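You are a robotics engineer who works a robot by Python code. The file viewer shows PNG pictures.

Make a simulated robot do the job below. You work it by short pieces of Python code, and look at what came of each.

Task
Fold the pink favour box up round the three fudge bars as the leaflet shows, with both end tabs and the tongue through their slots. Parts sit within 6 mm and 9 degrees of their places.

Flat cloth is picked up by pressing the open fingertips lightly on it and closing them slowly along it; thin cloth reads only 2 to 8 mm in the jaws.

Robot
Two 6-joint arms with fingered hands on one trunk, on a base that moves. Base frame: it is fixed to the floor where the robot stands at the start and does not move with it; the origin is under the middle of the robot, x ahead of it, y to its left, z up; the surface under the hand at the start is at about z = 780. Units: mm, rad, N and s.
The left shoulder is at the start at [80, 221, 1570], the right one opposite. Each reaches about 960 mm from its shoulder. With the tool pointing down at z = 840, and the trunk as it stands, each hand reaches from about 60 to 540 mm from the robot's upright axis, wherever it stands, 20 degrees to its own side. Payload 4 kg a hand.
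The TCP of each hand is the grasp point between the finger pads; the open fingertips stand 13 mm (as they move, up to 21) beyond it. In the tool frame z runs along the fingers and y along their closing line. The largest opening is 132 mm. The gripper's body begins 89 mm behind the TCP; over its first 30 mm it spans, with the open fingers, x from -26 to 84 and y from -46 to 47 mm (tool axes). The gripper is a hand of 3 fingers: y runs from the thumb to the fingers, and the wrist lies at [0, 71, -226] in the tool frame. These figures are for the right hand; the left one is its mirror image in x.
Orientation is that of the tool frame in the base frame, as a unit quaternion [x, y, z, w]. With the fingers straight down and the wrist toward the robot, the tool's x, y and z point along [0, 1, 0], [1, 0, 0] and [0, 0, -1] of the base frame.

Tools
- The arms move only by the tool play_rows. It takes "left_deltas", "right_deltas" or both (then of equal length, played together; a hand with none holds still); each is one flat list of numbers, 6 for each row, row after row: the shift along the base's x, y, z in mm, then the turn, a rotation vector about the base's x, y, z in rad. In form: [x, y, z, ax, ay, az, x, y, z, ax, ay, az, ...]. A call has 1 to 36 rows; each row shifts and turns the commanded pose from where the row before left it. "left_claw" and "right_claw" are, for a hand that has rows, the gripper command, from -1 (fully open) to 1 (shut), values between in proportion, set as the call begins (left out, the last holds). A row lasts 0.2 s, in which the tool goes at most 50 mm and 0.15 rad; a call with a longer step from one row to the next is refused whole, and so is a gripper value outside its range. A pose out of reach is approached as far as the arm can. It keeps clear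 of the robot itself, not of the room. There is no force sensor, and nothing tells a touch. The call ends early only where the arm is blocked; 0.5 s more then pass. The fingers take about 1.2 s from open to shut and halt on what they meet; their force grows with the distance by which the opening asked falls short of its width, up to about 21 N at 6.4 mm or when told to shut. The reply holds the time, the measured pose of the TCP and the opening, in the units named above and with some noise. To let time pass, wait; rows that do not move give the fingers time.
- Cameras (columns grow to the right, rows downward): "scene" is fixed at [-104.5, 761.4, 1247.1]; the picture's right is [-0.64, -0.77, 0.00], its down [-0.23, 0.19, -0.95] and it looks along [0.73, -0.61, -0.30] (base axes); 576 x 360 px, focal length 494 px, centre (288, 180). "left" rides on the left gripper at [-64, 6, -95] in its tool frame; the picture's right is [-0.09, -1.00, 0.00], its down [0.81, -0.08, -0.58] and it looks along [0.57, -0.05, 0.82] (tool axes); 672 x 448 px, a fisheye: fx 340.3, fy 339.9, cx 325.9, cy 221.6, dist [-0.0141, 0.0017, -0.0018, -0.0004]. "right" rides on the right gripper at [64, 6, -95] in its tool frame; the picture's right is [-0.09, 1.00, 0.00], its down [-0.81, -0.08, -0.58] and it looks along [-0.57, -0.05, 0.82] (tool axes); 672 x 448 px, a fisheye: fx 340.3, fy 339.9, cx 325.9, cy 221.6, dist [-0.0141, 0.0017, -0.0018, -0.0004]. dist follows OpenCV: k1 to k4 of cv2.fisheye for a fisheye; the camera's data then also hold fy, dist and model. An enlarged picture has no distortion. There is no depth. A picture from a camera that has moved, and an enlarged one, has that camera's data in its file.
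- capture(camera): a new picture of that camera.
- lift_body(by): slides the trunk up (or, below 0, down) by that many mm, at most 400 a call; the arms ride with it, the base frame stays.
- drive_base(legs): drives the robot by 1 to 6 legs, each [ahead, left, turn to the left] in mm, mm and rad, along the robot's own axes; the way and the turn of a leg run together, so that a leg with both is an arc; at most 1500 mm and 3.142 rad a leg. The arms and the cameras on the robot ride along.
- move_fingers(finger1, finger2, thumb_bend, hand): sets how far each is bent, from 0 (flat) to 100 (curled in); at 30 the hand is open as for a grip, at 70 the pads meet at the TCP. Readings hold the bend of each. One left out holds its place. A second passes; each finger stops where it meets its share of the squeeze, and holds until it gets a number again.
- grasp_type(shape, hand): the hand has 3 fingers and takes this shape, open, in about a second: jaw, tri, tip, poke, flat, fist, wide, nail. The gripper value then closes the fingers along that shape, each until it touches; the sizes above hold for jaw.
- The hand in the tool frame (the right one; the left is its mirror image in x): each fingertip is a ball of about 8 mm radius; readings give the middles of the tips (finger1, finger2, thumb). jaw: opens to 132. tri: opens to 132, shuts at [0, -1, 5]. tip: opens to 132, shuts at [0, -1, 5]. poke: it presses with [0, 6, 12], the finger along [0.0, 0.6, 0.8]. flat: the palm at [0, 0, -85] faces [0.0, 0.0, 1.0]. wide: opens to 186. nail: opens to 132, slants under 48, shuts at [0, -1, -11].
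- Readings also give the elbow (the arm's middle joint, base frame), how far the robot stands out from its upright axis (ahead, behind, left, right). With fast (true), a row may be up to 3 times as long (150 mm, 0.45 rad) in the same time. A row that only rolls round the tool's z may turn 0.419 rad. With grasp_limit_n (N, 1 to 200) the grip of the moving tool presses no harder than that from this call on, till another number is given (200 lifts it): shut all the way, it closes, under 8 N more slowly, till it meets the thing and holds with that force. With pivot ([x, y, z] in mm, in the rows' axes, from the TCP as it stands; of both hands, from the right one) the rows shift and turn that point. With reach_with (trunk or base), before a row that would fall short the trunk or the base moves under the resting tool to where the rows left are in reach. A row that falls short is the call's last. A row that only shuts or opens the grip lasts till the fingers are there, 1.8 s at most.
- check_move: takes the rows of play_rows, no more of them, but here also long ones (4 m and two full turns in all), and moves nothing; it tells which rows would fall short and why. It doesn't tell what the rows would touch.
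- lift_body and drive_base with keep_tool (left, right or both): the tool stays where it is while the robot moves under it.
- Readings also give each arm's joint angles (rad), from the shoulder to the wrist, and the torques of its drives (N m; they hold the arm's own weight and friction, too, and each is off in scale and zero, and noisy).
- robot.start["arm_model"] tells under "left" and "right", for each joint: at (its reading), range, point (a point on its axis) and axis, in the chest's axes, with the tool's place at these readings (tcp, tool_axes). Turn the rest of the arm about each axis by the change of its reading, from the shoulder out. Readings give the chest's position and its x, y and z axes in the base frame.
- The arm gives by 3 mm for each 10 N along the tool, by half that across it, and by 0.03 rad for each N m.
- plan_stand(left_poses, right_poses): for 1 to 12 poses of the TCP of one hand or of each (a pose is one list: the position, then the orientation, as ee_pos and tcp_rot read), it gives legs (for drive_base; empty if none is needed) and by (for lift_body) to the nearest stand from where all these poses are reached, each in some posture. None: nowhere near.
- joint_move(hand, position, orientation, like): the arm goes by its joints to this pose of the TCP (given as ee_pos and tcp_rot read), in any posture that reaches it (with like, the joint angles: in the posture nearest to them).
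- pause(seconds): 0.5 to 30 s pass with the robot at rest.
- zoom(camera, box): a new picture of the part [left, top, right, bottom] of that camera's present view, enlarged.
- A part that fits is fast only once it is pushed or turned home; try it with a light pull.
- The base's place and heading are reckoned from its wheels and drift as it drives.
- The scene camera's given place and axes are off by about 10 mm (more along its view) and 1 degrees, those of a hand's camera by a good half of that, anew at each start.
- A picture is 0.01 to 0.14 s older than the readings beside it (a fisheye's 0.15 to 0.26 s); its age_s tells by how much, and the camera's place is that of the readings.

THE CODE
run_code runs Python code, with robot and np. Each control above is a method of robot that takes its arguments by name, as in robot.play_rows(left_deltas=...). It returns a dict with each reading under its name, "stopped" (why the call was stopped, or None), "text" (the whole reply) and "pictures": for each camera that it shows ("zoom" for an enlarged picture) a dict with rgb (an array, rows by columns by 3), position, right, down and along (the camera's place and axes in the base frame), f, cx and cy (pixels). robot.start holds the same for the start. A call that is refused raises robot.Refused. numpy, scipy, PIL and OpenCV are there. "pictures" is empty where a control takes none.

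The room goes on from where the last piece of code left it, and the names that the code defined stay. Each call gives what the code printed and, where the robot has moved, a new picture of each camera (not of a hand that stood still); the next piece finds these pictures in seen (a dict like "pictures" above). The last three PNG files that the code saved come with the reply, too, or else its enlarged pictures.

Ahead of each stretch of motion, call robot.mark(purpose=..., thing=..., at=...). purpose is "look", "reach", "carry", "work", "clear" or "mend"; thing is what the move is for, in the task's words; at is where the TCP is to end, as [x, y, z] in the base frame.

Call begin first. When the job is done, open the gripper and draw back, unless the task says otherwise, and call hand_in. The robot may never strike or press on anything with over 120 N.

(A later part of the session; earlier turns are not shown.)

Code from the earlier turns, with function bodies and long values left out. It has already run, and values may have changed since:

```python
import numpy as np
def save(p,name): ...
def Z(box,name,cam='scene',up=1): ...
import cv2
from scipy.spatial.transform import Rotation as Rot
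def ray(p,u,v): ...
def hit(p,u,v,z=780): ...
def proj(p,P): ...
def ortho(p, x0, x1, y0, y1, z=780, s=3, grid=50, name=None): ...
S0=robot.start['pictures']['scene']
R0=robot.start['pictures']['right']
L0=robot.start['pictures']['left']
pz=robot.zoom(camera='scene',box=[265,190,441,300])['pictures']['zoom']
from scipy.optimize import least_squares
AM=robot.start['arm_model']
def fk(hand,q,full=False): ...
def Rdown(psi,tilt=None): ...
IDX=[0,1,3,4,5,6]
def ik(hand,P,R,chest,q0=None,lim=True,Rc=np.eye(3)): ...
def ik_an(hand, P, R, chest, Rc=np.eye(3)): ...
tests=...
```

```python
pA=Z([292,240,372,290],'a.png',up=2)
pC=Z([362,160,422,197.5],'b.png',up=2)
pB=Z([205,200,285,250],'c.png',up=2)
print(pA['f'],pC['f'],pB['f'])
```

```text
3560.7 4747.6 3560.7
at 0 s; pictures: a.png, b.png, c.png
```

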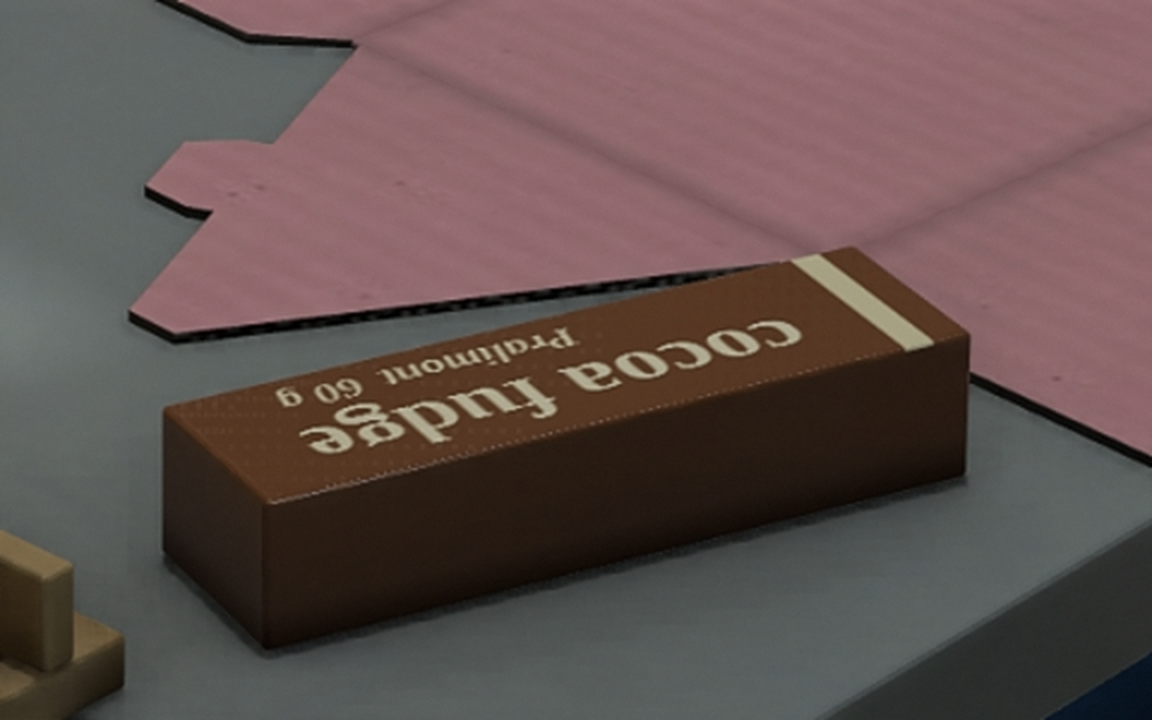

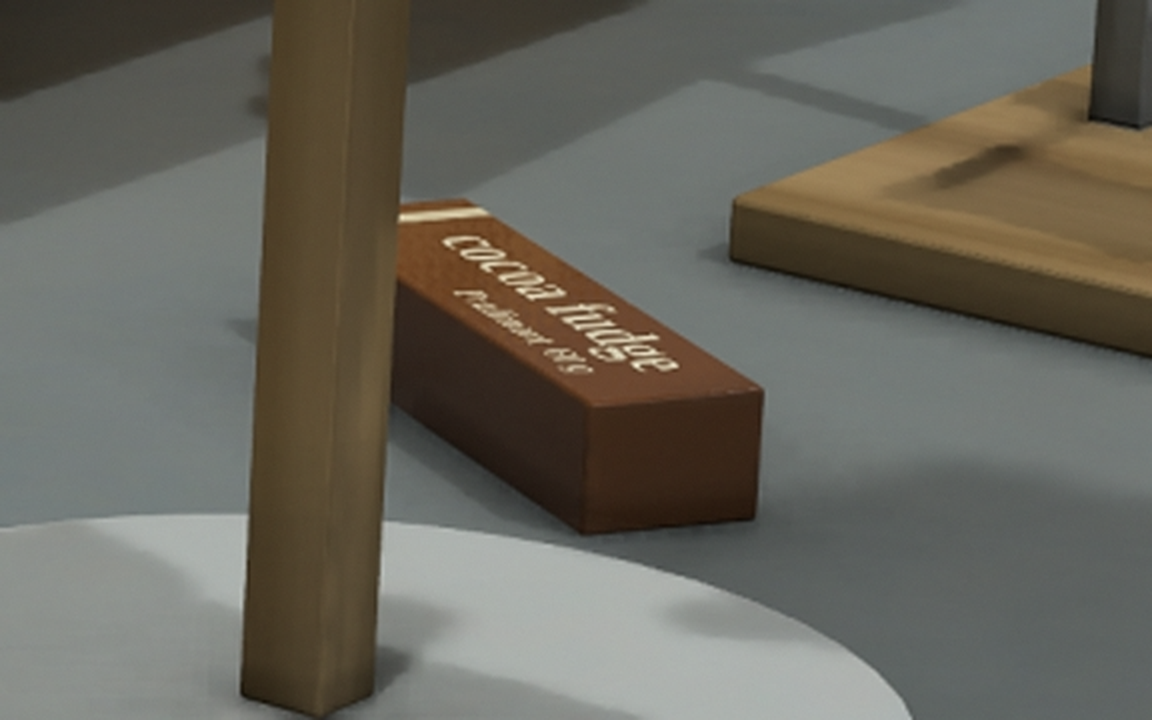

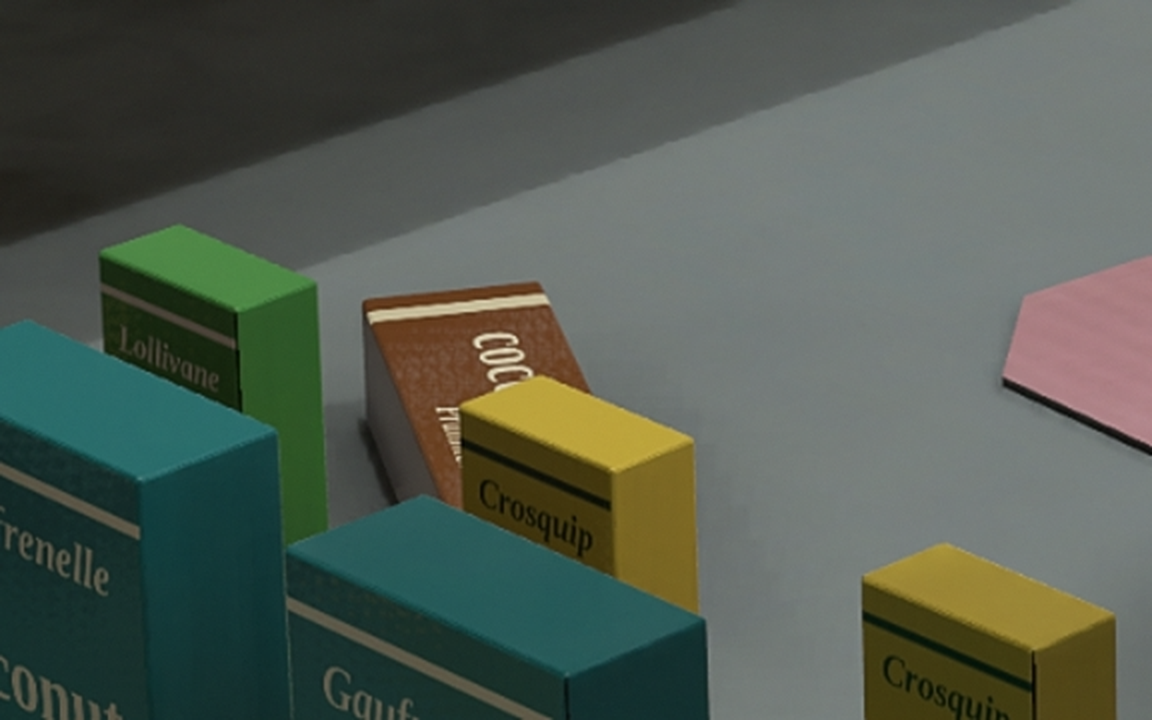

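```python
def H2(p,u,v,z=780,up=2): return hit(p,(u+.5)/up-.5,(v+.5)/up-.5,z)
def height(p,ub,vb,ut,vt,up=2,z0=780):
    B=H2(p,ub,vb,z0,up); o,d=ray(p,(ut+.5)/up-.5,(vt+.5)/up-.5)
    t=((B[:2]-o[:2])@d[:2])/(d[:2]@d[:2]); return B,(o+t*d)[2]
print('A',height(pA,266,651,267,504),height(pA,965,475,969,335),height(pA,164,553,163,409))
for uv in [(163,409),(267,504),(969,335),(853,246)]: print(H2(pA,*uv,802))
print('C',height(pC,585,534,589,407),height(pC,755,519,764,390))
for uv in [(589,407),(764,390),(470,199)]: print(H2(pC,*uv,802))
print('B'); 
for uv in [(362,300),(539,282),(592,394),(440,500)]: print(H2(pB,*uv,802))
print('C right cam')
pz=robot.zoom(camera='right',box=[420,110,600,230])['pictures']['zoom']; print(pz['rgb'].shape)
print(H2(pz,160,605,780,1.5),H2(pz,224,515,780,1.5),H2(pz,188,643,802,1.5),H2(pz,586,676,802,1.5))
print('pole',hit(R0,428,34,794))
# pole top by two views
def tri(*obs):
    A=np.zeros((3,3)); b=np.zeros(3); rs=[]
    for p,u,v in obs:
        o,d=ray(p,u,v); M=np.eye(3)-np.outer(d,d); A+=M; b+=M@o; rs.append((o,M))
    X=np.linalg.solve(A,b); return X,[round(float(np.linalg.norm(M@(X-o))),1) for o,M in rs]
print('pole top',tri((S0,382.5,116),(R0,650,123)))
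print('pole foot',tri((S0,377.5,196.5),(R0,428,27)))
print('table front edge R',hit(R0,160,20),hit(R0,280,340),'L',hit(L0,375,5),hit(L0,367,191))
print('table front edge S',hit(S0,290,230+570/6.06),hit(S0,290+1035/6.06,230),hit(S0,330+933/4.68,100+385/4.68))
print('yellow front',height(S0,130+890/6.06,180+590/6.06,130+888/6.06,180+392/6.06,1,788))
print('teal front',height(S0,130+703/6.06,180+715/6.06,130+692/6.06,180+398/6.06,1,800))
for uv in [(1033,648),(1114,613),(947,543),(613,472),(694,437),(540,376),(238,310),(318,283),(180,225)]: print(H2(pB,*uv,858))
print('shelf leg',hit(S0,260+418/7.2,130+415/7.2),height(S0,260+418/7.2,130+415/7.2,260+418/7.2,130+212/7.2,1))
```

```text
A (array([507.21, 194.24, 780.  ]), np.float64(801.4729759482801)) (array([481.27,  87.72, 780.  ]), np.float64(801.2723766738791)) (array([535.54, 186.95, 780.  ]), np.float64(801.5060695399502))
[535.05 187.84 802.  ]
[506.59 195.03 802.  ]
[480.58  89.05 802.  ]
[509.53  81.14 802.  ]
C (array([ 783.77, -394.26,  780.  ]), np.float64(800.9437251101904)) (array([ 771.34, -420.99,  780.  ]), np.float64(801.4089649535583))
[ 782.19 -391.12  802.  ]
[ 770.2 -419.4  802. ]
[ 869.7  -469.06  802.  ]
B
[829.87 160.35 802.  ]
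[817.58 133.16 802.  ]
[772.34 154.35 802.  ]
[752.77 197.02 802.  ]
C right cam
(672, 672, 3)
[ 742.77 -388.86  780.  ] [ 755.4  -363.88  780.  ] [ 742.34 -388.04  802.  ] [ 846.72 -407.63  802.  ]
pole [ 701.76 -242.32  794.  ]
pole top (array([ 703.12, -237.51, 1021.24]), [7.7, 7.7])
pole foot (array([ 701.72, -233.08,  808.6 ]), [4.6, 4.6])
table front edge R [ 478.94 -199.89  780.  ] [ 514.55 -635.39  780.  ] L [410.05 517.23 780.  ] [392.66 692.36 780.  ]
table front edge S [434.31 306.22 780.  ] [ 471.34 -261.38  780.  ] [ 543.65 -767.69  780.  ]
yellow front (array([560.06, 233.07, 788.  ]), np.float64(856.2895141238587))
teal front (array([519.59, 333.48, 800.  ]), np.float64(898.4773564940099))
[556.11 236.03 858.  ]
[557.78 221.13 858.  ]
[589.48 224.06 858.  ]
[637.63 244.48 858.  ]
[640.37 228.78 858.  ]
[672.12 232.57 858.  ]
[720.61 251.9  858.  ]
[722.   237.23 858.  ]
[754.79 240.24 858.  ]
shelf leg [ 929.34 -222.51  780.  ] (array([ 929.34, -222.51,  780.  ]), np.float64(868.3210673431765))
at 0 s; pictures: 021_zoom.png
```

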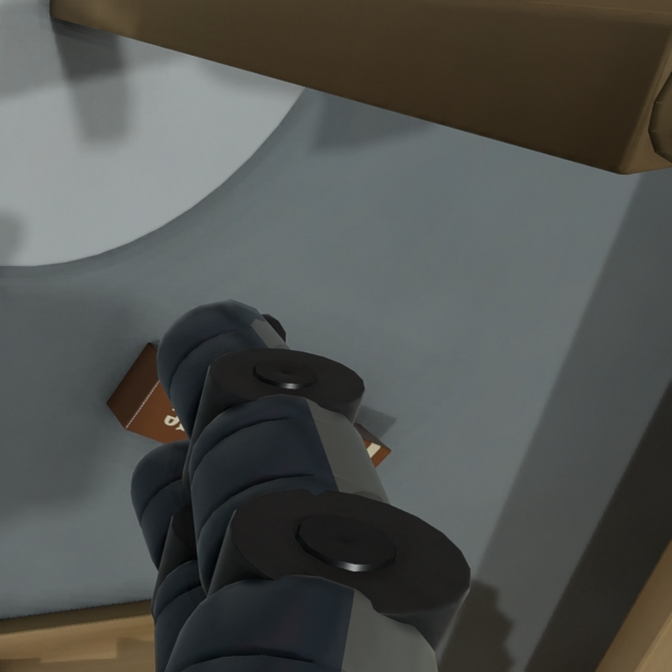

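```python
p1=Z([290,250,620,448],'a.png',cam='right',up=1.5)
p2=Z([385,85,525,195],'b.png',up=2)
p3=Z([0,0,220,220],'c.png',cam='left',up=1.2)
print(p1['rgb'].shape,p2['rgb'].shape)
```

```text
(672, 672, 3) (360, 576, 3)
at 0 s; pictures: a.png, b.png, c.png
```

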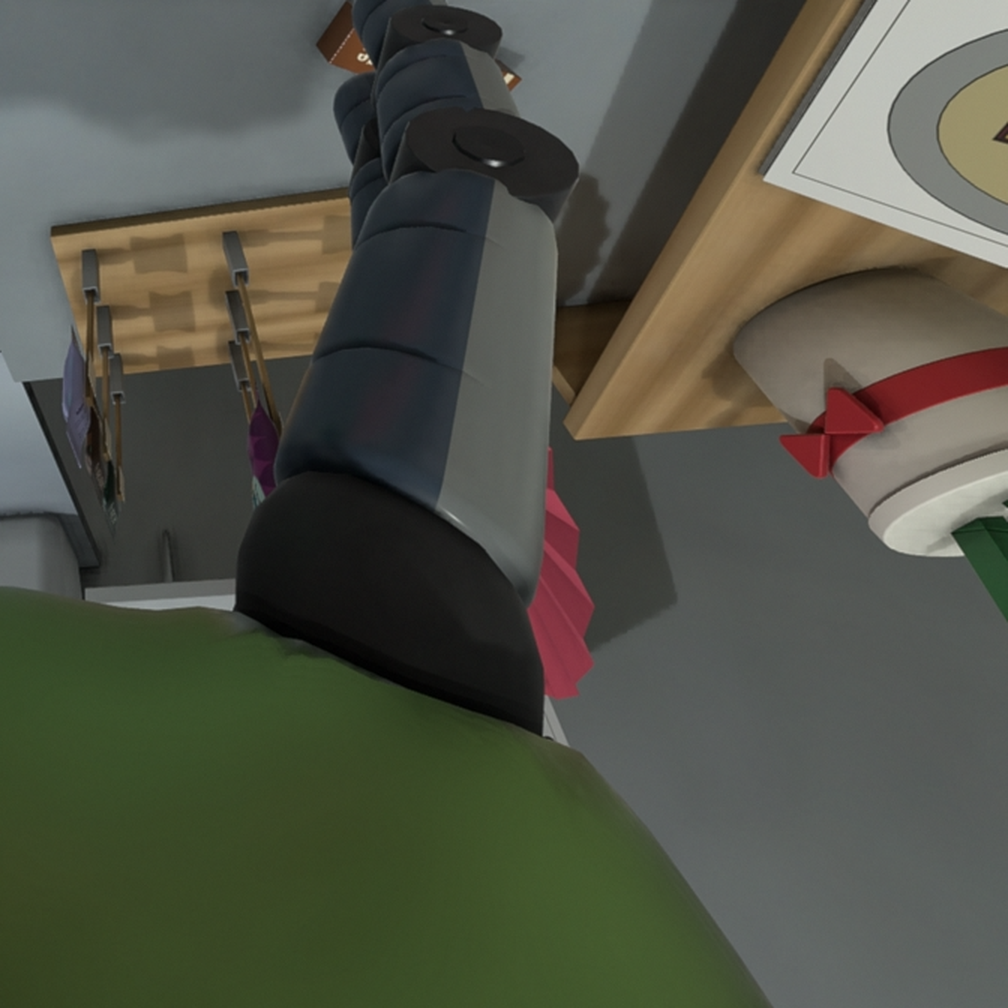

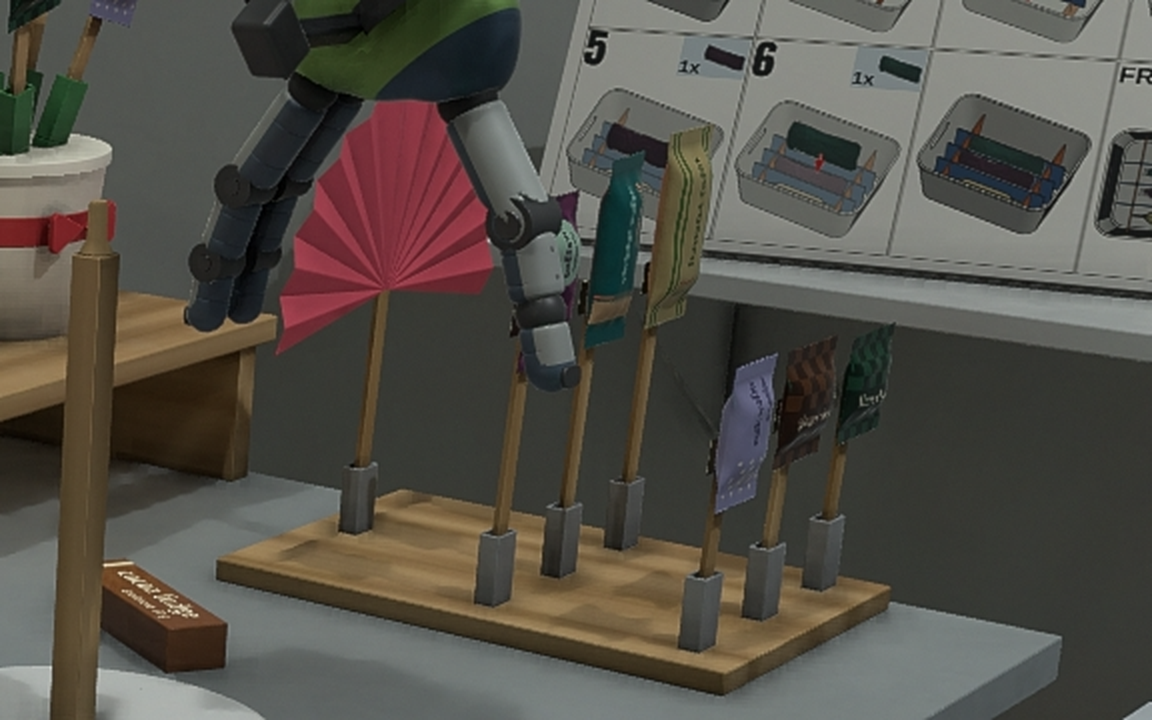

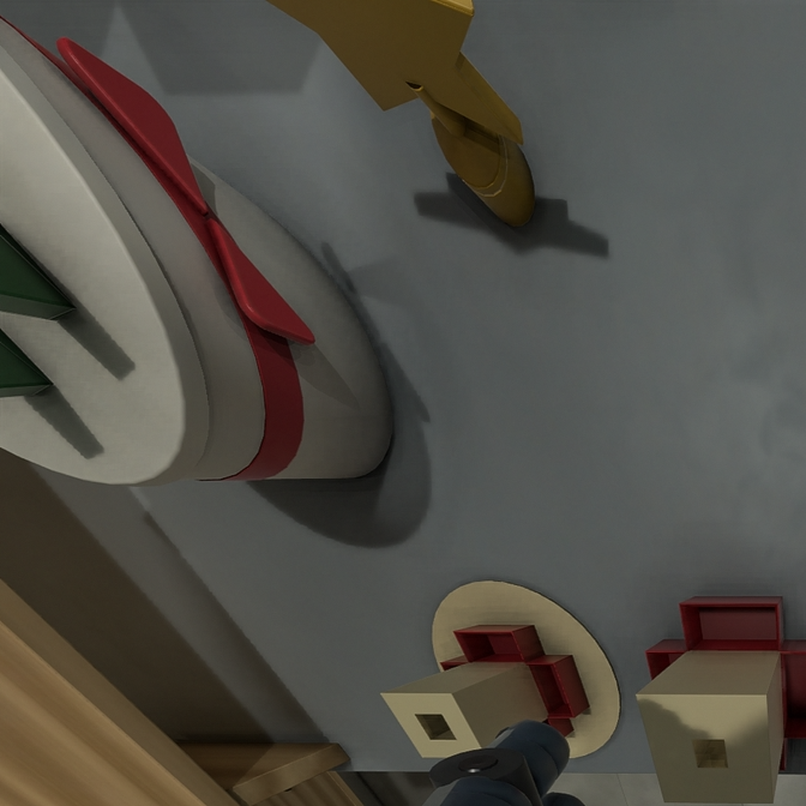

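```python
print('fan base',H2(p2,357,530,790), height(p2,357,530,385,290,2,790))
LAST=dict(robot.start)
CMD={h:[np.array(robot.start[h+'_ee_pos'],float),Rot.from_quat(robot.start[h+'_tcp_rot']).as_matrix()] for h in ('left','right')}
def upd(r):
    global LAST
    LAST=r; return r
def meas(h,r=None):
    r=r or LAST; return np.array(r[h+'_ee_pos'],float),Rot.from_quat(r[h+'_tcp_rot']).as_matrix()
def chest(r=None):
    r=r or LAST; return np.array(r['chest position'],float),np.array(r['chest axes']).T
def sync(h): CMD[h]=list(meas(h))
def psi_of(R): return np.degrees(np.arctan2(R[1,1],R[0,1]))
def status(r=None):
    r=r or LAST
    print('t',r['time_s'],'stopped',r['stopped'],'base',r['robot x, y, heading'],'chest',r['chest position'])
    for h in ('left','right'):
        P,R=meas(h,r); e=Rot.from_matrix(R@CMD[h][1].T).as_rotvec()
        print(h,P,'err',P-CMD[h][0],'roterr',np.degrees(e),'psi %.1f'%psi_of(R),'z',R[:,2],'gap',r[h+'_finger_gap'],'q',r[h+'_joint angles'])
def ease(n):
    # trapezoid-like progress, n rows
    if n<=2: return np.arange(1,n+1)/n
    w=np.ones(n); k=min(2,n//3)
    for i in range(k): w[i]=w[-1-i]=(i+1)/(k+1)
    return np.cumsum(w)/w.sum()
def resample(path,vmax=35,wmax=0.13,n=None):
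    # path: dense list of (P,R) from the present command; gives row poses
    d=[0]
    for (a,Ra),(b,Rb) in zip(path[:-1],path[1:]):
        d.append(d[-1]+max(np.linalg.norm(b-a)/vmax,Rot.from_matrix(Rb@Ra.T).magnitude()/wmax,1e-9))
    d=np.array(d)
    if n is None:
        n=max(1,int(np.ceil(d[-1])))
        while np.max(np.diff(np.r_[0,ease(n)]))*d[-1]>1.001: n+=1
    out=[]
    for s in ease(n)*d[-1]:
        i=min(max(np.searchsorted(d,s)-1,0),len(path)-2); t=(s-d[i])/(d[i+1]-d[i])
        (a,Ra),(b,Rb)=path[i],path[i+1]
        out.append((a+(b-a)*t,Rot.from_rotvec(Rot.from_matrix(Rb@Ra.T).as_rotvec()*t).as_matrix()@Ra))
    return out
def dense(h,wps,blend=0,start=None):
    pts=[tuple(start or CMD[h])]
    for w in wps:
        P,R=w if isinstance(w,tuple) else (w,None)
        pts.append((np.array(P,float),pts[-1][1] if R is None else R))
    def mix(A,B,t): return (A[0]+(B[0]-A[0])*t,Rot.from_rotvec(Rot.from_matrix(B[1]@A[1].T).as_rotvec()*t).as_matrix()@A[1])
    if not blend or len(pts)<3: return pts
    out=[pts[0]]
    for i in range(1,len(pts)-1):
        ta=min(0.5,blend/max(np.linalg.norm(pts[i][0]-pts[i-1][0]),1e-6)); tb=min(0.5,blend/max(np.linalg.norm(pts[i][0]-pts[i+1][0]),1e-6))
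        A=mix(pts[i],pts[i-1],ta); B=mix(pts[i],pts[i+1],tb)
        for t in np.linspace(0,1,7): out.append(mix(mix(A,pts[i],t),mix(pts[i],B,t),t))
    out.append(pts[-1]); return out
def rows(h,poses):
    P,R=CMD[h]; o=[]
    for p,r in poses:
        o+=list(p-P)+list(Rot.from_matrix(r@R.T).as_rotvec()); P,R=p,r
    return [float(x) for x in o]
def play(left=None,right=None,lc=None,rc=None,quiet=False,**kw):
    ps={'left':left,'right':right}; n=max(len(v) for v in ps.values() if v)
    for h in ps:
        if ps[h]: ps[h]=list(ps[h])+[ps[h][-1]]*(n-len(ps[h]))
    for i in range(0,n,36):
        a=dict(kw)
        for h,c in (('left',lc),('right',rc)):
            if ps[h]:
                a[h+'_deltas']=rows(h,ps[h][i:i+36])
                if c is not None and i==0: a[h+'_claw']=c
        r=upd(robot.play_rows(**a))
        for h in ps:
            if ps[h]: CMD[h]=list(ps[h][i:i+36][-1])
        if r['stopped']: print('STOPPED',r['stopped']); break
    if not quiet: status()
    return r
def check(left=None,right=None):
    a={}
    n=max(len(v) for v in (left,right) if v)
    for h,v in (('left',left),('right',right)):
        if v: a[h+'_deltas']=rows(h,(list(v)+[v[-1]]*(n-len(v)))[:36])
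    print(robot.check_move(**a)['text'])
def qpath(h,poses,ch=None,q0=None,show=True):
    c,Rc=chest(); c=c if ch is None else np.array(ch,float)
    q=np.array(LAST[h+'_joint angles']) if q0 is None else q0; out=[]
    for P,R in poses:
        q,e=ik(h,P,R,c,q,Rc=Rc); out.append(np.r_[q[IDX],e])
    out=np.array(out)
    if show: print(h,'qmin',out.min(0)[:6],'qmax',out.max(0)[:6],'maxerr %.1f'%out[:,6].max(),'last',out[-1])
    return out
def jpath(h,P,R,lift=0,seed=None):
    c,Rc=chest(); q0=np.array(LAST[h+'_joint angles']); q0[5]=max(q0[5],-1.99)
    q1,e=ik(h,P,R,c,seed,Rc=Rc) if seed is not None else ik_an(h,P,R,c,Rc)
    print('target q',q1,e)
    ts=np.linspace(0,1,41); raw=[fk(h,q0+(q1-q0)*t) for t in ts]; raw=[(Rc@p+c,Rc@T) for p,T in raw]
    dP=CMD[h][0]-raw[0][0]; dR=Rot.from_matrix(CMD[h][1]@raw[0][1].T).as_rotvec()
    return [(p+dP*(1-t)+np.array([0,0,lift*np.sin(np.pi*t)]),Rot.from_rotvec(dR*(1-t)).as_matrix()@T) for (p,T),t in zip(raw,ts)]
pl=resample(jpath('left',[490,190,980],Rdown(155),seed=[0,0,0,1.5,0.3,-1.2,2.5]),wmax=0.145)
pr=resample(jpath('right',[640,-395,980],Rdown(154),seed=[0.2,0.3,0,1.2,-0.1,-1,-2.8]),wmax=0.145)
for ps in (pl,pr):
    print(len(ps))
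    for P,R in ps[::2]: print(P,'psi %.0f'%psi_of(R),R[:,2])
qpath('left',pl); qpath('right',pr); check(pl,pr)
```

```text
fan base [ 854.26 -637.3   790.  ] (array([ 854.26, -637.3 ,  790.  ]), np.float64(917.753213265268))
target q [-0.   -0.1   0.    1.81  0.31 -1.09  2.65] 4.839262059154055e-13
target q [ 0.28  0.38  0.    1.22 -0.14 -0.91 -2.92] 5.585063737810749e-11
25
[448.71 593.2  974.61] psi 1 [ 0.02  0.03 -1.  ]
[479.07 588.79 967.08] psi 8 [ 0.11  0.19 -0.97]
[509.76 578.27 965.17] psi 17 [ 0.2   0.36 -0.91]
[532.13 561.58 968.19] psi 28 [ 0.25  0.5  -0.83]
[545.25 538.62 972.87] psi 42 [ 0.26  0.6  -0.75]
[549.85 509.66 976.45] psi 61 [ 0.23  0.67 -0.71]
[547.36 474.62 977.24] psi 83 [ 0.17  0.69 -0.7 ]
[540.16 433.74 975.13] psi 103 [ 0.11  0.67 -0.74]
[530.2  386.99 971.31] psi 119 [ 0.06  0.6  -0.8 ]
[519.09 335.02 968.06] psi 131 [ 0.02  0.48 -0.88]
[507.63 278.71 968.14] psi 141 [-0.    0.31 -0.95]
[495.98 219.78 974.2 ] psi 150 [-0.01  0.11 -0.99]
[490.01 190.   979.99] psi 155 [ 0.  0. -1.]
23
[ 620.51 -285.64  975.07] psi 2 [ 0.02  0.03 -1.  ]
[ 636.61 -276.76  969.79] psi 12 [ 0.11  0.15 -0.98]
[ 650.47 -267.92  968.06] psi 24 [ 0.18  0.29 -0.94]
[ 657.98 -262.29  969.16] psi 38 [ 0.2   0.4  -0.89]
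[ 659.65 -261.07  971.05] psi 54 [ 0.19  0.49 -0.85]
[ 656.77 -265.28  972.21] psi 72 [ 0.14  0.53 -0.83]
[ 651.21 -275.65  972.  ] psi 91 [ 0.08  0.54 -0.84]
[ 645.04 -292.53  970.7 ] psi 108 [ 0.02  0.49 -0.87]
[ 640.12 -315.69  969.53] psi 123 [-0.02  0.4  -0.92]
[ 637.74 -344.4   970.35] psi 136 [-0.04  0.26 -0.96]
[ 638.5  -377.41  975.3 ] psi 148 [-0.02  0.09 -1.  ]
[ 640.01 -395.    979.99] psi 154 [ 0. -0. -1.]
left qmin [-0.   -0.1   0.91 -0.46 -1.97 -0.74] qmax [ 0.7   0.56  1.81  0.31 -1.09  2.65] maxerr 0.0 last [-0.   -0.1   1.81  0.31 -1.09  2.65  0.  ]
right qmin [ 0.11  0.38  0.52 -0.14 -1.97 -2.92] qmax [ 0.28  0.78  1.22 -0.08 -0.91 -0.16] maxerr 0.0 last [ 0.28  0.38  1.22 -0.14 -0.91 -2.92  0.  ]
every row is in reach
left fingertips at the last pose, as now bent (base frame): [[427.0, 231.0, 975.0], [417.0, 209.0, 976.0], [557.0, 157.0, 976.0]]
right fingertips at the last pose, as now bent (base frame): [[566.0, -374.0, 977.0], [577.0, -352.0, 977.0], [705.0, -428.0, 977.0]]
at 0 s; pictures: scene
```

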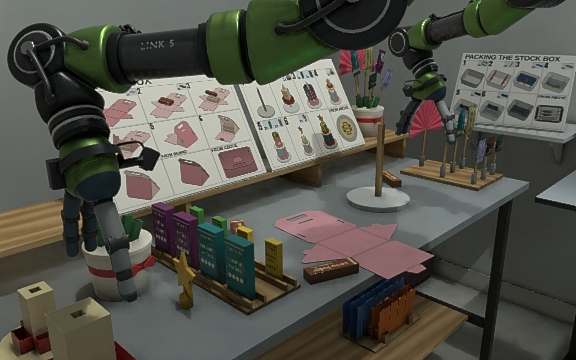

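```python
OBS={'pole':([692,-252,780],[716,-228,1025]),'disc':([620,-325,780],[795,-160,797]),'sticks':([580,-700,780],[850,-515,1030]),
'shelf':([895,-700,780],[1100,700,885]),'leaflet':([915,-450,880],[1100,500,1150]),'rackL':([490,215,780],[850,375,806]),'small':([540,222,780],[850,275,860]),'big':([500,320,780],[850,375,902]),
'star':([540,400,780],[590,470,905]),'pot':([640,410,780],[790,550,945]),'towers':([430,560,780],[700,700,915])}
def spheres(h,P,R,gap=132):
    m=1 if h=='right' else -1; g=gap/2+8; S=[]
    for x,sg in ((12,1),(-12,1),(0,-1)):
        for t in np.linspace(0,1,6):
            y=sg*((1-t)*g+t*28+ (22*np.sin(np.pi*t)*(1-gap/170))); S.append((x*m,y,5-90*t,9+4*min(1,3*t)))
    S+=[(0,0,-125,47),(0,30,-170,48),(0,71,-226,58),(66*m,6,-112,25)]
    S=np.array(S); return S[:,:3]@R.T+P,S[:,3]
def clearance(h,poses,ch=None,q0=None,gap=132,obs=None):
    obs=obs or OBS; c,Rc=chest(); c=c if ch is None else np.array(ch,float)
    qs=qpath(h,poses,ch,q0); best={}
    for (P,R),qq in zip(poses,qs):
        q=np.zeros(7); q[IDX]=qq[:6]; pts=fk(h,q,True)[2]; el=Rc@pts[3]+c; wr=Rc@pts[5]+c
        C,r=spheres(h,P,R,gap); C=np.vstack([C,[el+(wr-el)*t for t in np.linspace(0,1,8)]]); r=np.r_[r,[50]*8]
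        for k,(lo,hi) in obs.items():
            d=np.min(np.linalg.norm(np.maximum(0,np.maximum(np.array(lo)-C,C-np.array(hi))),axis=1)-r)
            best[k]=min(best.get(k,1e9),d)
    print('   clear',{k:int(v) for k,v in best.items() if v<70})
    return qs
pl=resample(jpath('left',[490,190,980],Rdown(155),lift=45,seed=[0,0,0,1.5,0.3,-1.2,2.5]),wmax=0.145)
pr=resample(dense('right',[([620,-345,985],Rdown(15,[0,-5,0])),([630,-385,985],Rdown(60,[0,-8,0])),([640,-395,980],Rdown(154))],blend=20),wmax=0.145,n=len(pl))
clearance('left',pl); clearance('right',pr); check(pl,pr)
```

```text
target q [-0.   -0.1   0.    1.81  0.31 -1.09  2.65] 4.839262059154055e-13
left qmin [-0.   -0.1   0.91 -0.47 -1.98 -0.74] qmax [ 0.7   0.56  1.81  0.31 -1.09  2.65] maxerr 0.0 last [-0.   -0.1   1.81  0.31 -1.09  2.65  0.  ]
   clear {'big': 52, 'star': 51, 'towers': 37}
right qmin [ 0.12  0.37  0.55 -0.66 -2.   -2.92] qmax [ 0.28  0.77  1.22 -0.11 -0.91 -0.16] maxerr 0.0 last [ 0.28  0.38  1.22 -0.14 -0.91 -2.92  0.  ]
   clear {'pole': 18, 'sticks': 44}
every row is in reach
left fingertips at the last pose, as now bent (base frame): [[427.0, 231.0, 975.0], [417.0, 209.0, 976.0], [557.0, 157.0, 976.0]]
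right fingertips at the last pose, as now bent (base frame): [[566.0, -374.0, 977.0], [577.0, -352.0, 977.0], [705.0, -428.0, 977.0]]
at 0 s; pictures: scene
```

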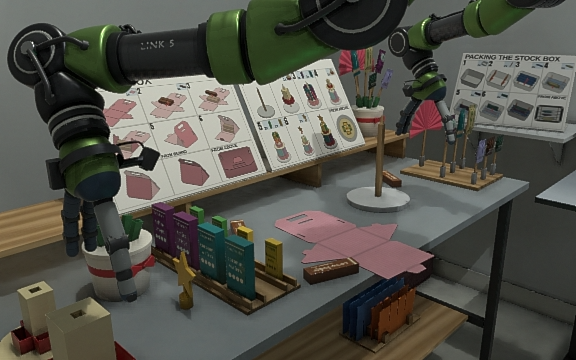

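```python
robot.mark(purpose='reach',thing='fudge bars',at=[640,-395,980])
r=play(pl,pr)
```

```text
t 6.3 stopped None base [1.5, 0.5, 0.002] chest [4.4, 0.3, 1569.4]
left [490.6 188.9 980.2] err [ 0.59 -1.1   0.21] roterr [-0.1  -0.06 -0.  ] psi 155.0 z [ 0. -0. -1.] gap 131.8 q [-0.003, -0.101, 0.0, 1.822, 0.309, -1.089, 2.656]
right [ 637.5 -395.9  981.4] err [-2.5 -0.9  1.4] roterr [-0.02  0.26  0.01] psi 154.0 z [-0. -0. -1.] gap 131.8 q [0.283, 0.367, 0.0, 1.243, -0.138, -0.927, -2.929]
at 6 s; pictures: scene, right, left
```

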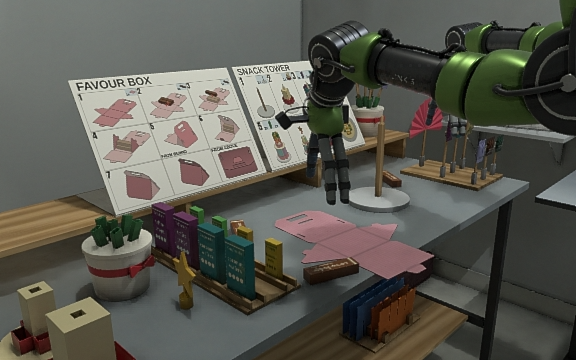

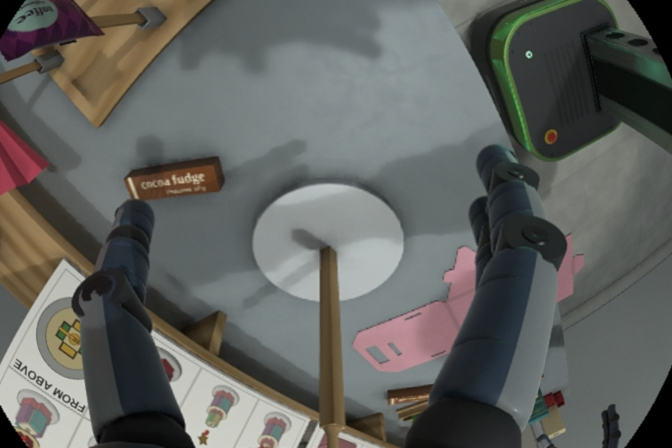

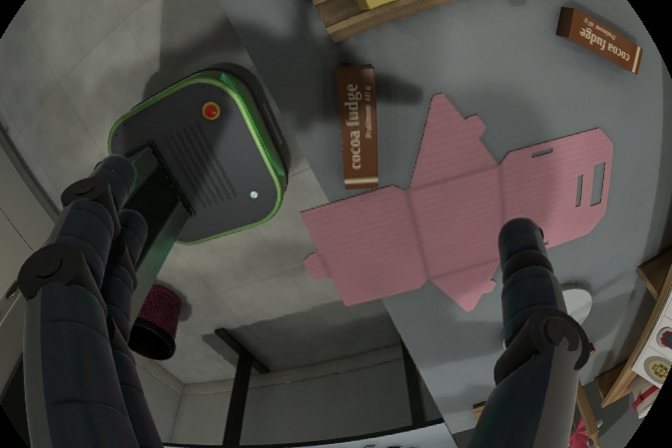

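```python
V1=dict(seen); RD1=LAST
pLf=Z([66,62,272,218],'a.png',up=2)
L1b=Z([295,70,625,320],'b.png',cam='left',up=1.6)
p4=Z([92,118,164,168],'c.png',up=2)
```

```text
at 6 s; pictures: a.png, b.png, c.png
```

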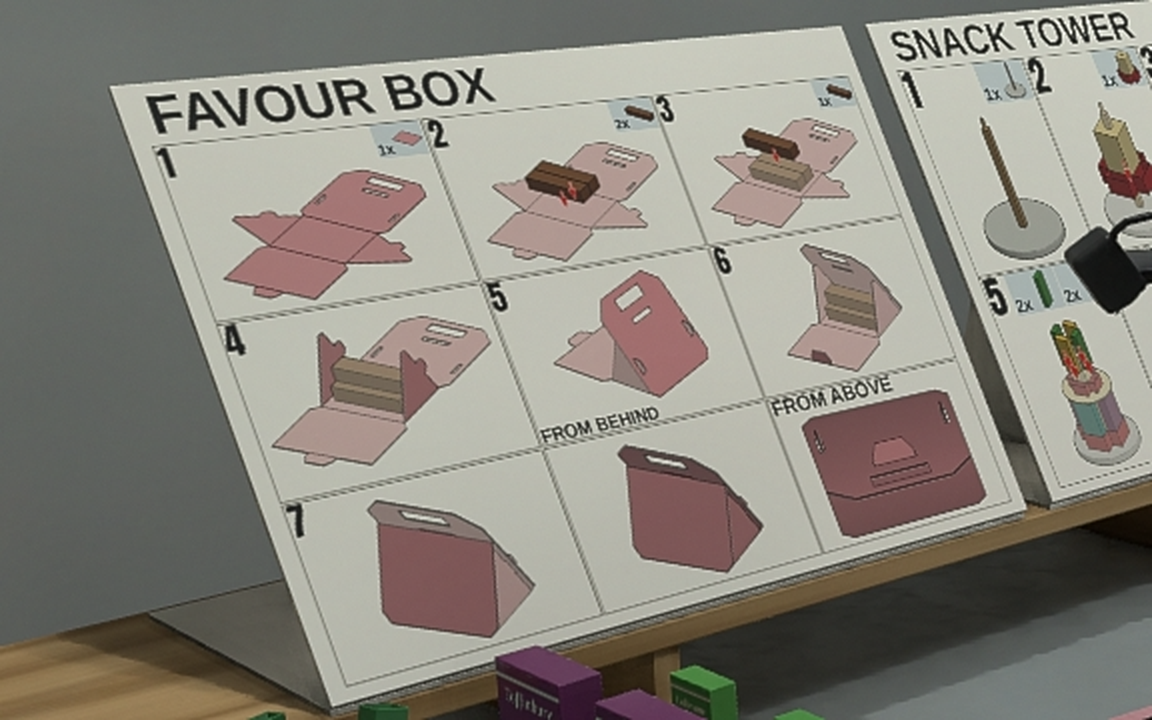

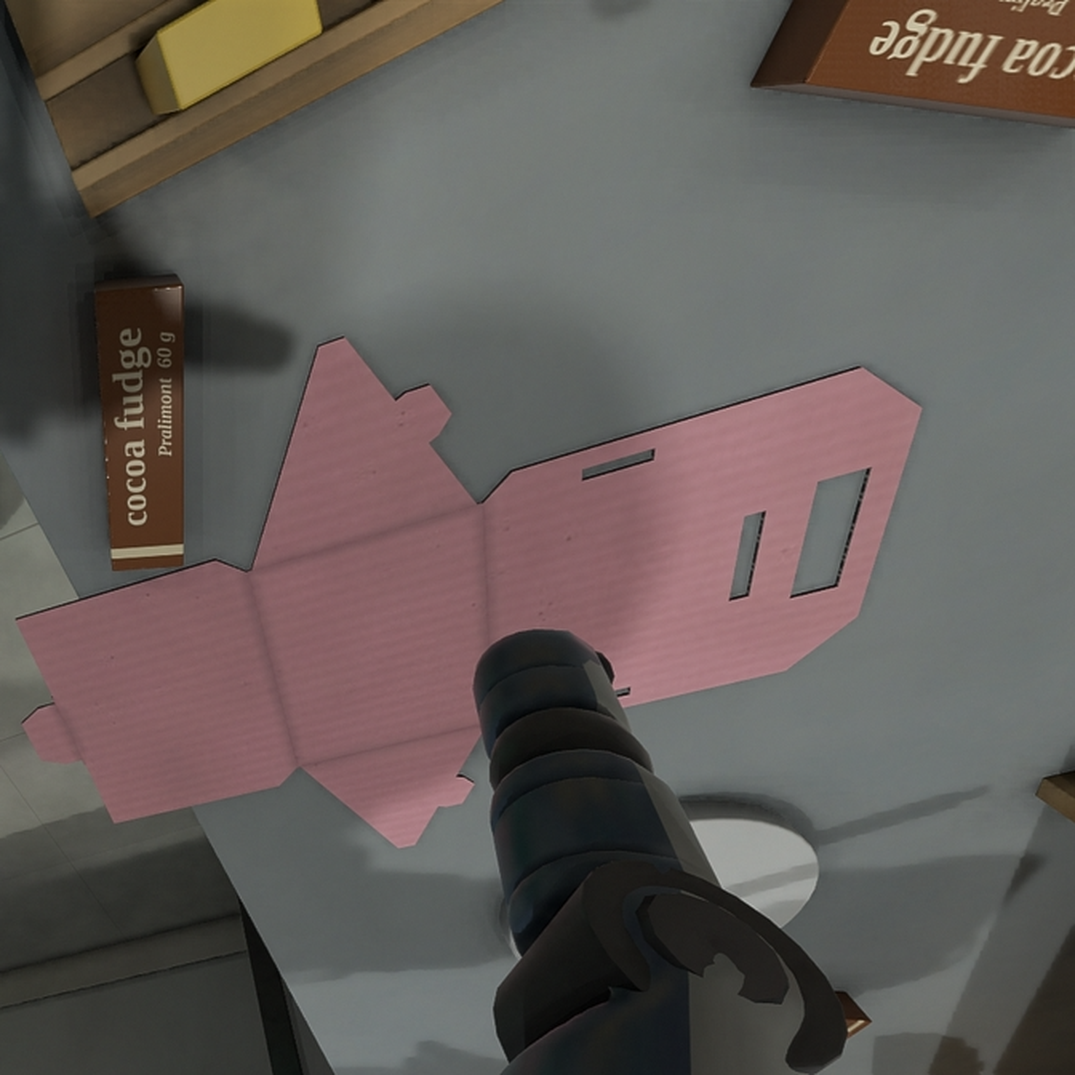

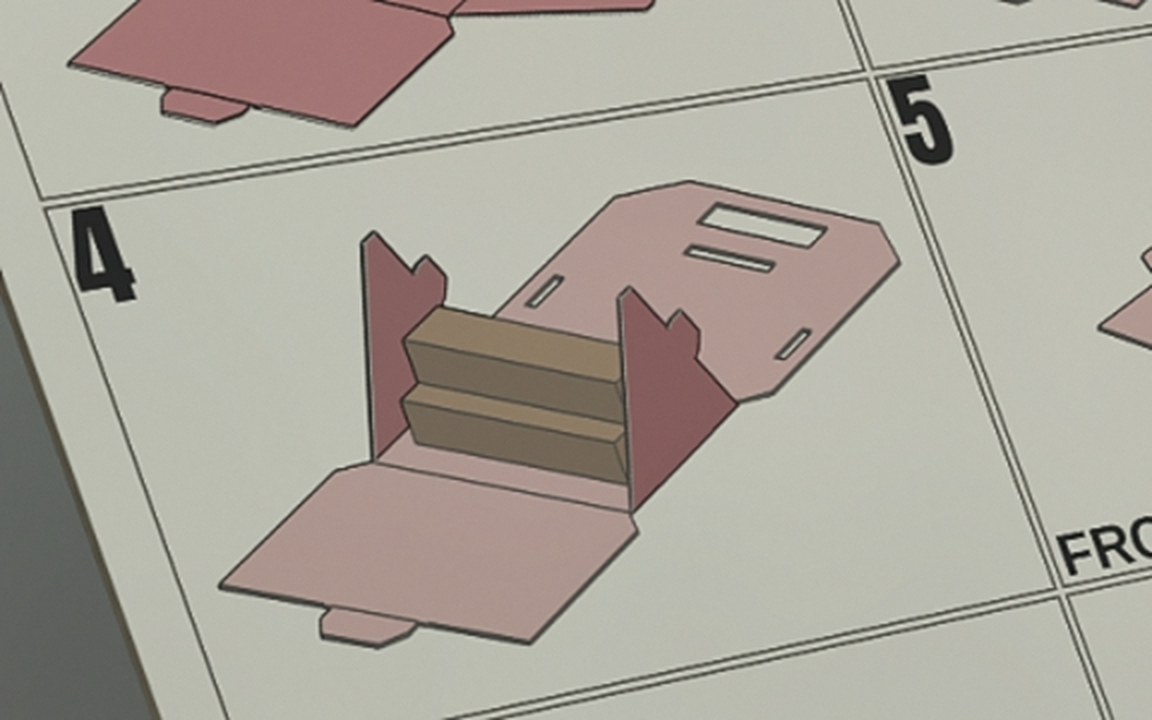

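```python
def ZP(cam,box): return robot.zoom(camera=cam,box=box)['pictures']['zoom']
R1b=ZP('right',[345,200,595,400]); R1c=ZP('right',[115,130,235,230]); L1c=ZP('left',[540,0,660,90]); L1a=ZP('left',[300,55,420,200])
S1b=ZP('scene',[268,200,440,290]); S1l=ZP('scene',[268,200,364,260]); S1r=ZP('scene',[345,215,441,290])
ortho(L1b,380,820,-180,240,z=782,s=2.6,name='a.png')
ortho(R1b,380,820,-180,240,z=782,s=2.0,name='b.png')
a=ortho(R1c,700,880,-480,-320,z=801,s=3,grid=20); b=ortho(L1c,680,860,100,260,z=801,s=3,grid=20); c=ortho(L1a,420,600,70,230,z=801,s=3,grid=20)
save(np.hstack([a,b,c]),'c.png')
```

```text
at 6 s; pictures: a.png, b.png, c.png
```

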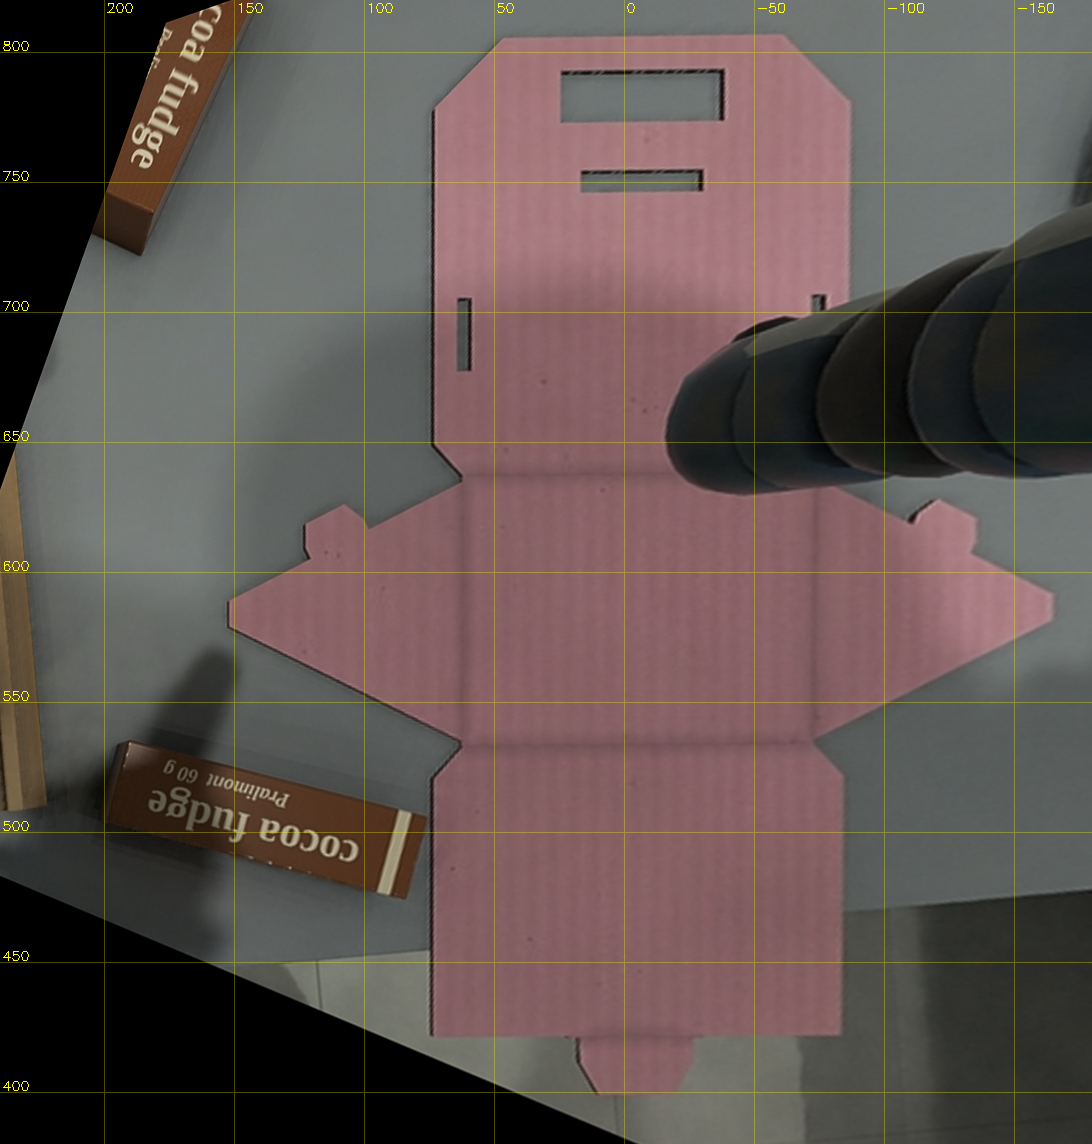

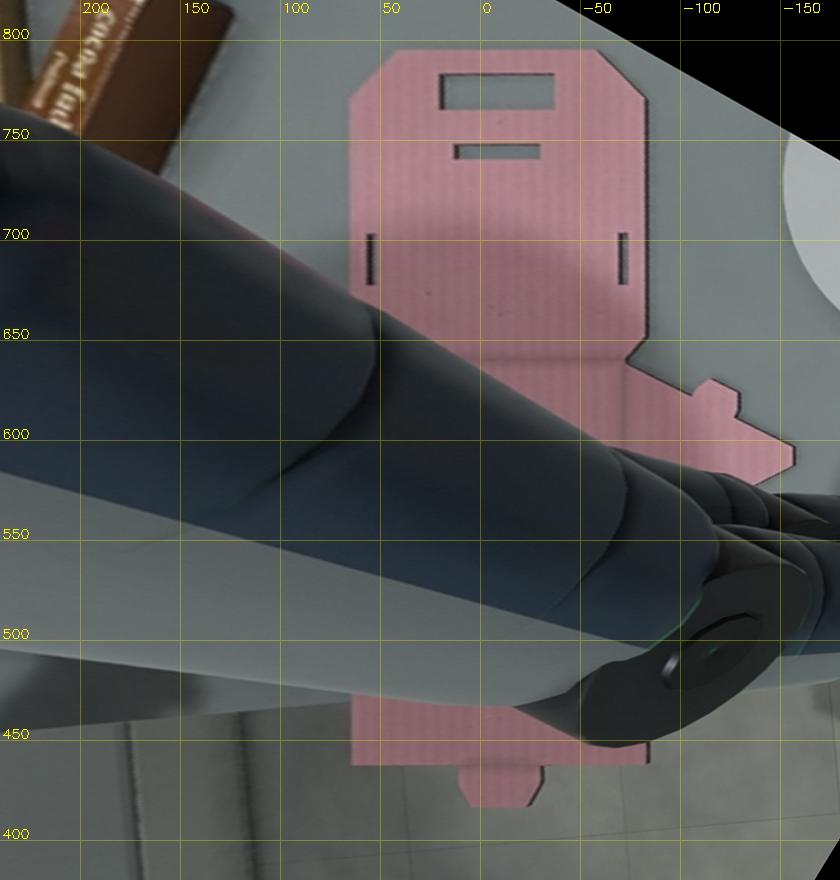

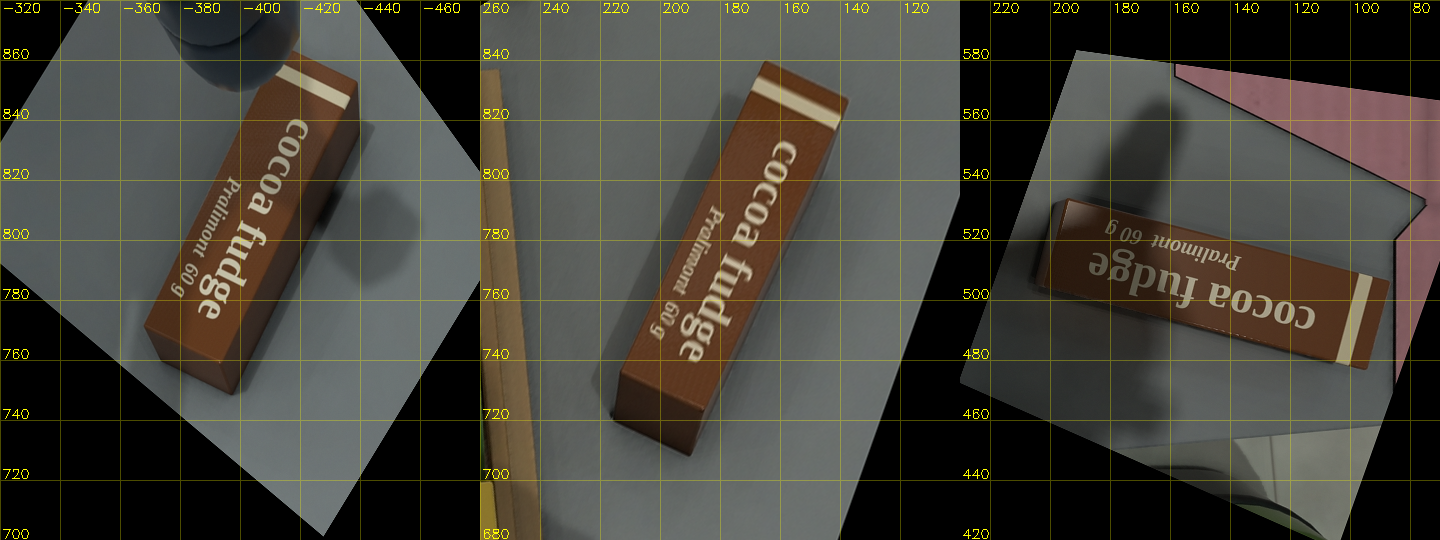

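```python
tests={'C pick':('right',[815,-405,792],Rdown(154)),'C hover':('right',[815,-405,870],Rdown(154)),'C place':('right',[602,-6,795],Rdown(90)),'C placeH':('right',[602,-6,850],Rdown(90)),
'B pick':('left',[775,175,792],Rdown(155)),'B place':('left',[572,-6,795],Rdown(90)),'A pickR':('right',[505,140,792],Rdown(166)),'A placeR':('right',[587,-6,817],Rdown(180)),
'back':('right',[790,-6,785],Rdown(180)),'tongue':('right',[410,-6,780],Rdown(180)),'front':('right',[540,-6,860],Rdown(180,[0,-35,0]))}
for bx,dz in [(110,-140),(130,-110),(130,-140),(150,-100)]:
    print('base',bx,'trunk',dz)
    for k,(h,P,R) in tests.items():
        q,e=ik_an(h,P,R,np.array([6+bx,0,1570+dz])); print('  ',k,round(e,1),q[IDX])
```

```text
base 110 trunk -140
   C pick 0.0 [ 0.27  0.7   0.52 -0.23 -0.55 -2.8 ]
   C hover 0.0 [ 0.27  0.58  0.97 -0.16 -0.87 -2.89]
   C place 0.0 [-0.61  0.35  1.13 -0.58 -1.87 -1.02]
   C placeH 0.6 [-0.61  0.33  1.32 -0.62 -2.01 -1.13]
   B pick 0.0 [-0.03  0.41  1.01  0.36 -0.81  2.57]
   B place 0.0 [-0.39  0.08  1.48  0.66 -1.32  1.87]
   A pickR 0.0 [-1.    0.2   1.33 -0.68 -1.33 -1.8 ]
   A placeR 0.0 [-0.59  0.02  1.62 -0.42 -1.07 -2.46]
   back 0.0 [-0.39  0.65  0.59 -0.43 -0.63 -2.48]
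   tongue 0.0 [-0.97 -0.31  1.83 -0.62 -1.16 -2.02]
   front 0.0 [-0.93 -0.29  1.81  1.86  0.94  1.44]
base 130 trunk -110
   C pick 0.0 [ 0.28  0.67  0.47 -0.26 -0.47 -2.78]
   C hover 0.0 [ 0.28  0.53  0.97 -0.16 -0.82 -2.9 ]
   C place 0.0 [-0.63  0.32  1.08 -0.56 -1.82 -0.96]
   C placeH 0.0 [-0.63  0.28  1.29 -0.59 -1.97 -1.06]
   B pick 0.0 [-0.03  0.37  0.98  0.39 -0.74  2.53]
   B place 0.0 [-0.41  0.04  1.44  0.67 -1.25  1.83]
   A pickR 0.0 [-1.04  0.18  1.26 -0.69 -1.29 -1.71]
   A placeR 0.0 [-0.62 -0.02  1.57 -0.45 -1.01 -2.39]
   back 0.0 [-0.4   0.63  0.53 -0.49 -0.56 -2.4 ]
   tongue 0.0 [-1.04 -0.32  1.75 -0.66 -1.12 -1.9 ]
   front 0.0 [-0.99 -0.3   1.73  1.79  0.98  1.57]
base 130 trunk -140
   C pick 0.0 [ 0.28  0.58  0.73 -0.19 -0.64 -2.85]
   C hover 0.0 [ 0.28  0.51  1.08 -0.15 -0.92 -2.92]
   C place 0.0 [-0.63  0.3   1.2  -0.58 -1.9  -1.02]
   C placeH 7.4 [-0.63  0.27  1.39 -0.62 -2.01 -1.12]
   B pick 0.0 [-0.03  0.35  1.12  0.35 -0.84  2.59]
   B place 0.0 [-0.41  0.03  1.54  0.66 -1.32  1.89]
   A pickR 0.0 [-1.04  0.17  1.37 -0.68 -1.36 -1.77]
   A placeR 0.0 [-0.62 -0.02  1.67 -0.43 -1.09 -2.43]
   back 0.0 [-0.4   0.55  0.77 -0.4  -0.7  -2.52]
   tongue 0.0 [-1.04 -0.34  1.85 -0.64 -1.19 -1.96]
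   front 0.0 [-0.99 -0.32  1.83  1.85  1.    1.47]
base 150 trunk -100
   C pick 0.0 [ 0.29  0.58  0.62 -0.22 -0.52 -2.82]
   C hover 0.0 [ 0.29  0.46  1.05 -0.15 -0.83 -2.91]
   C place 0.0 [-0.66  0.28  1.11 -0.55 -1.82 -0.93]
   C placeH 0.0 [-0.66  0.24  1.32 -0.58 -1.97 -1.03]
   B pick 0.0 [-0.03  0.32  1.04  0.39 -0.74  2.53]
   B place 0.0 [-0.43 -0.    1.46  0.68 -1.21  1.84]
   A pickR 0.0 [-1.08  0.16  1.26 -0.7  -1.3  -1.67]
   A placeR 0.0 [-0.65 -0.06  1.59 -0.48 -1.   -2.34]
   back 0.0 [-0.42  0.55  0.64 -0.48 -0.6  -2.41]
   tongue 0.0 [-1.11 -0.34  1.73 -0.68 -1.14 -1.82]
   front 0.0 [-1.06 -0.32  1.71  1.77  1.04  1.63]
at 6 s; pictures: none, as the robot has not moved
```

```python
robot.mark(purpose='reach',thing='fudge bars',at=[767,-396,980])
r=upd(robot.drive_base(legs=[[130,0,0]])); sync('left'); sync('right'); status()
```

```text
t 8.6 stopped None base [131.3, -1.1, 0.002] chest [132.0, 0.3, 1570.0]
left [619.8 190.2 981. ] err [0. 0. 0.] roterr [0. 0. 0.] psi 155.3 z [ 0. -0. -1.] gap 131.8 q [-0.005, -0.101, 0.0, 1.824, 0.309, -1.089, 2.656]
right [ 769.  -394.8  982.6] err [0. 0. 0.] roterr [0. 0. 0.] psi 154.2 z [-0.  0. -1.] gap 131.8 q [0.283, 0.367, 0.0, 1.244, -0.136, -0.925, -2.929]
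at 9 s; pictures: scene, right, left
```

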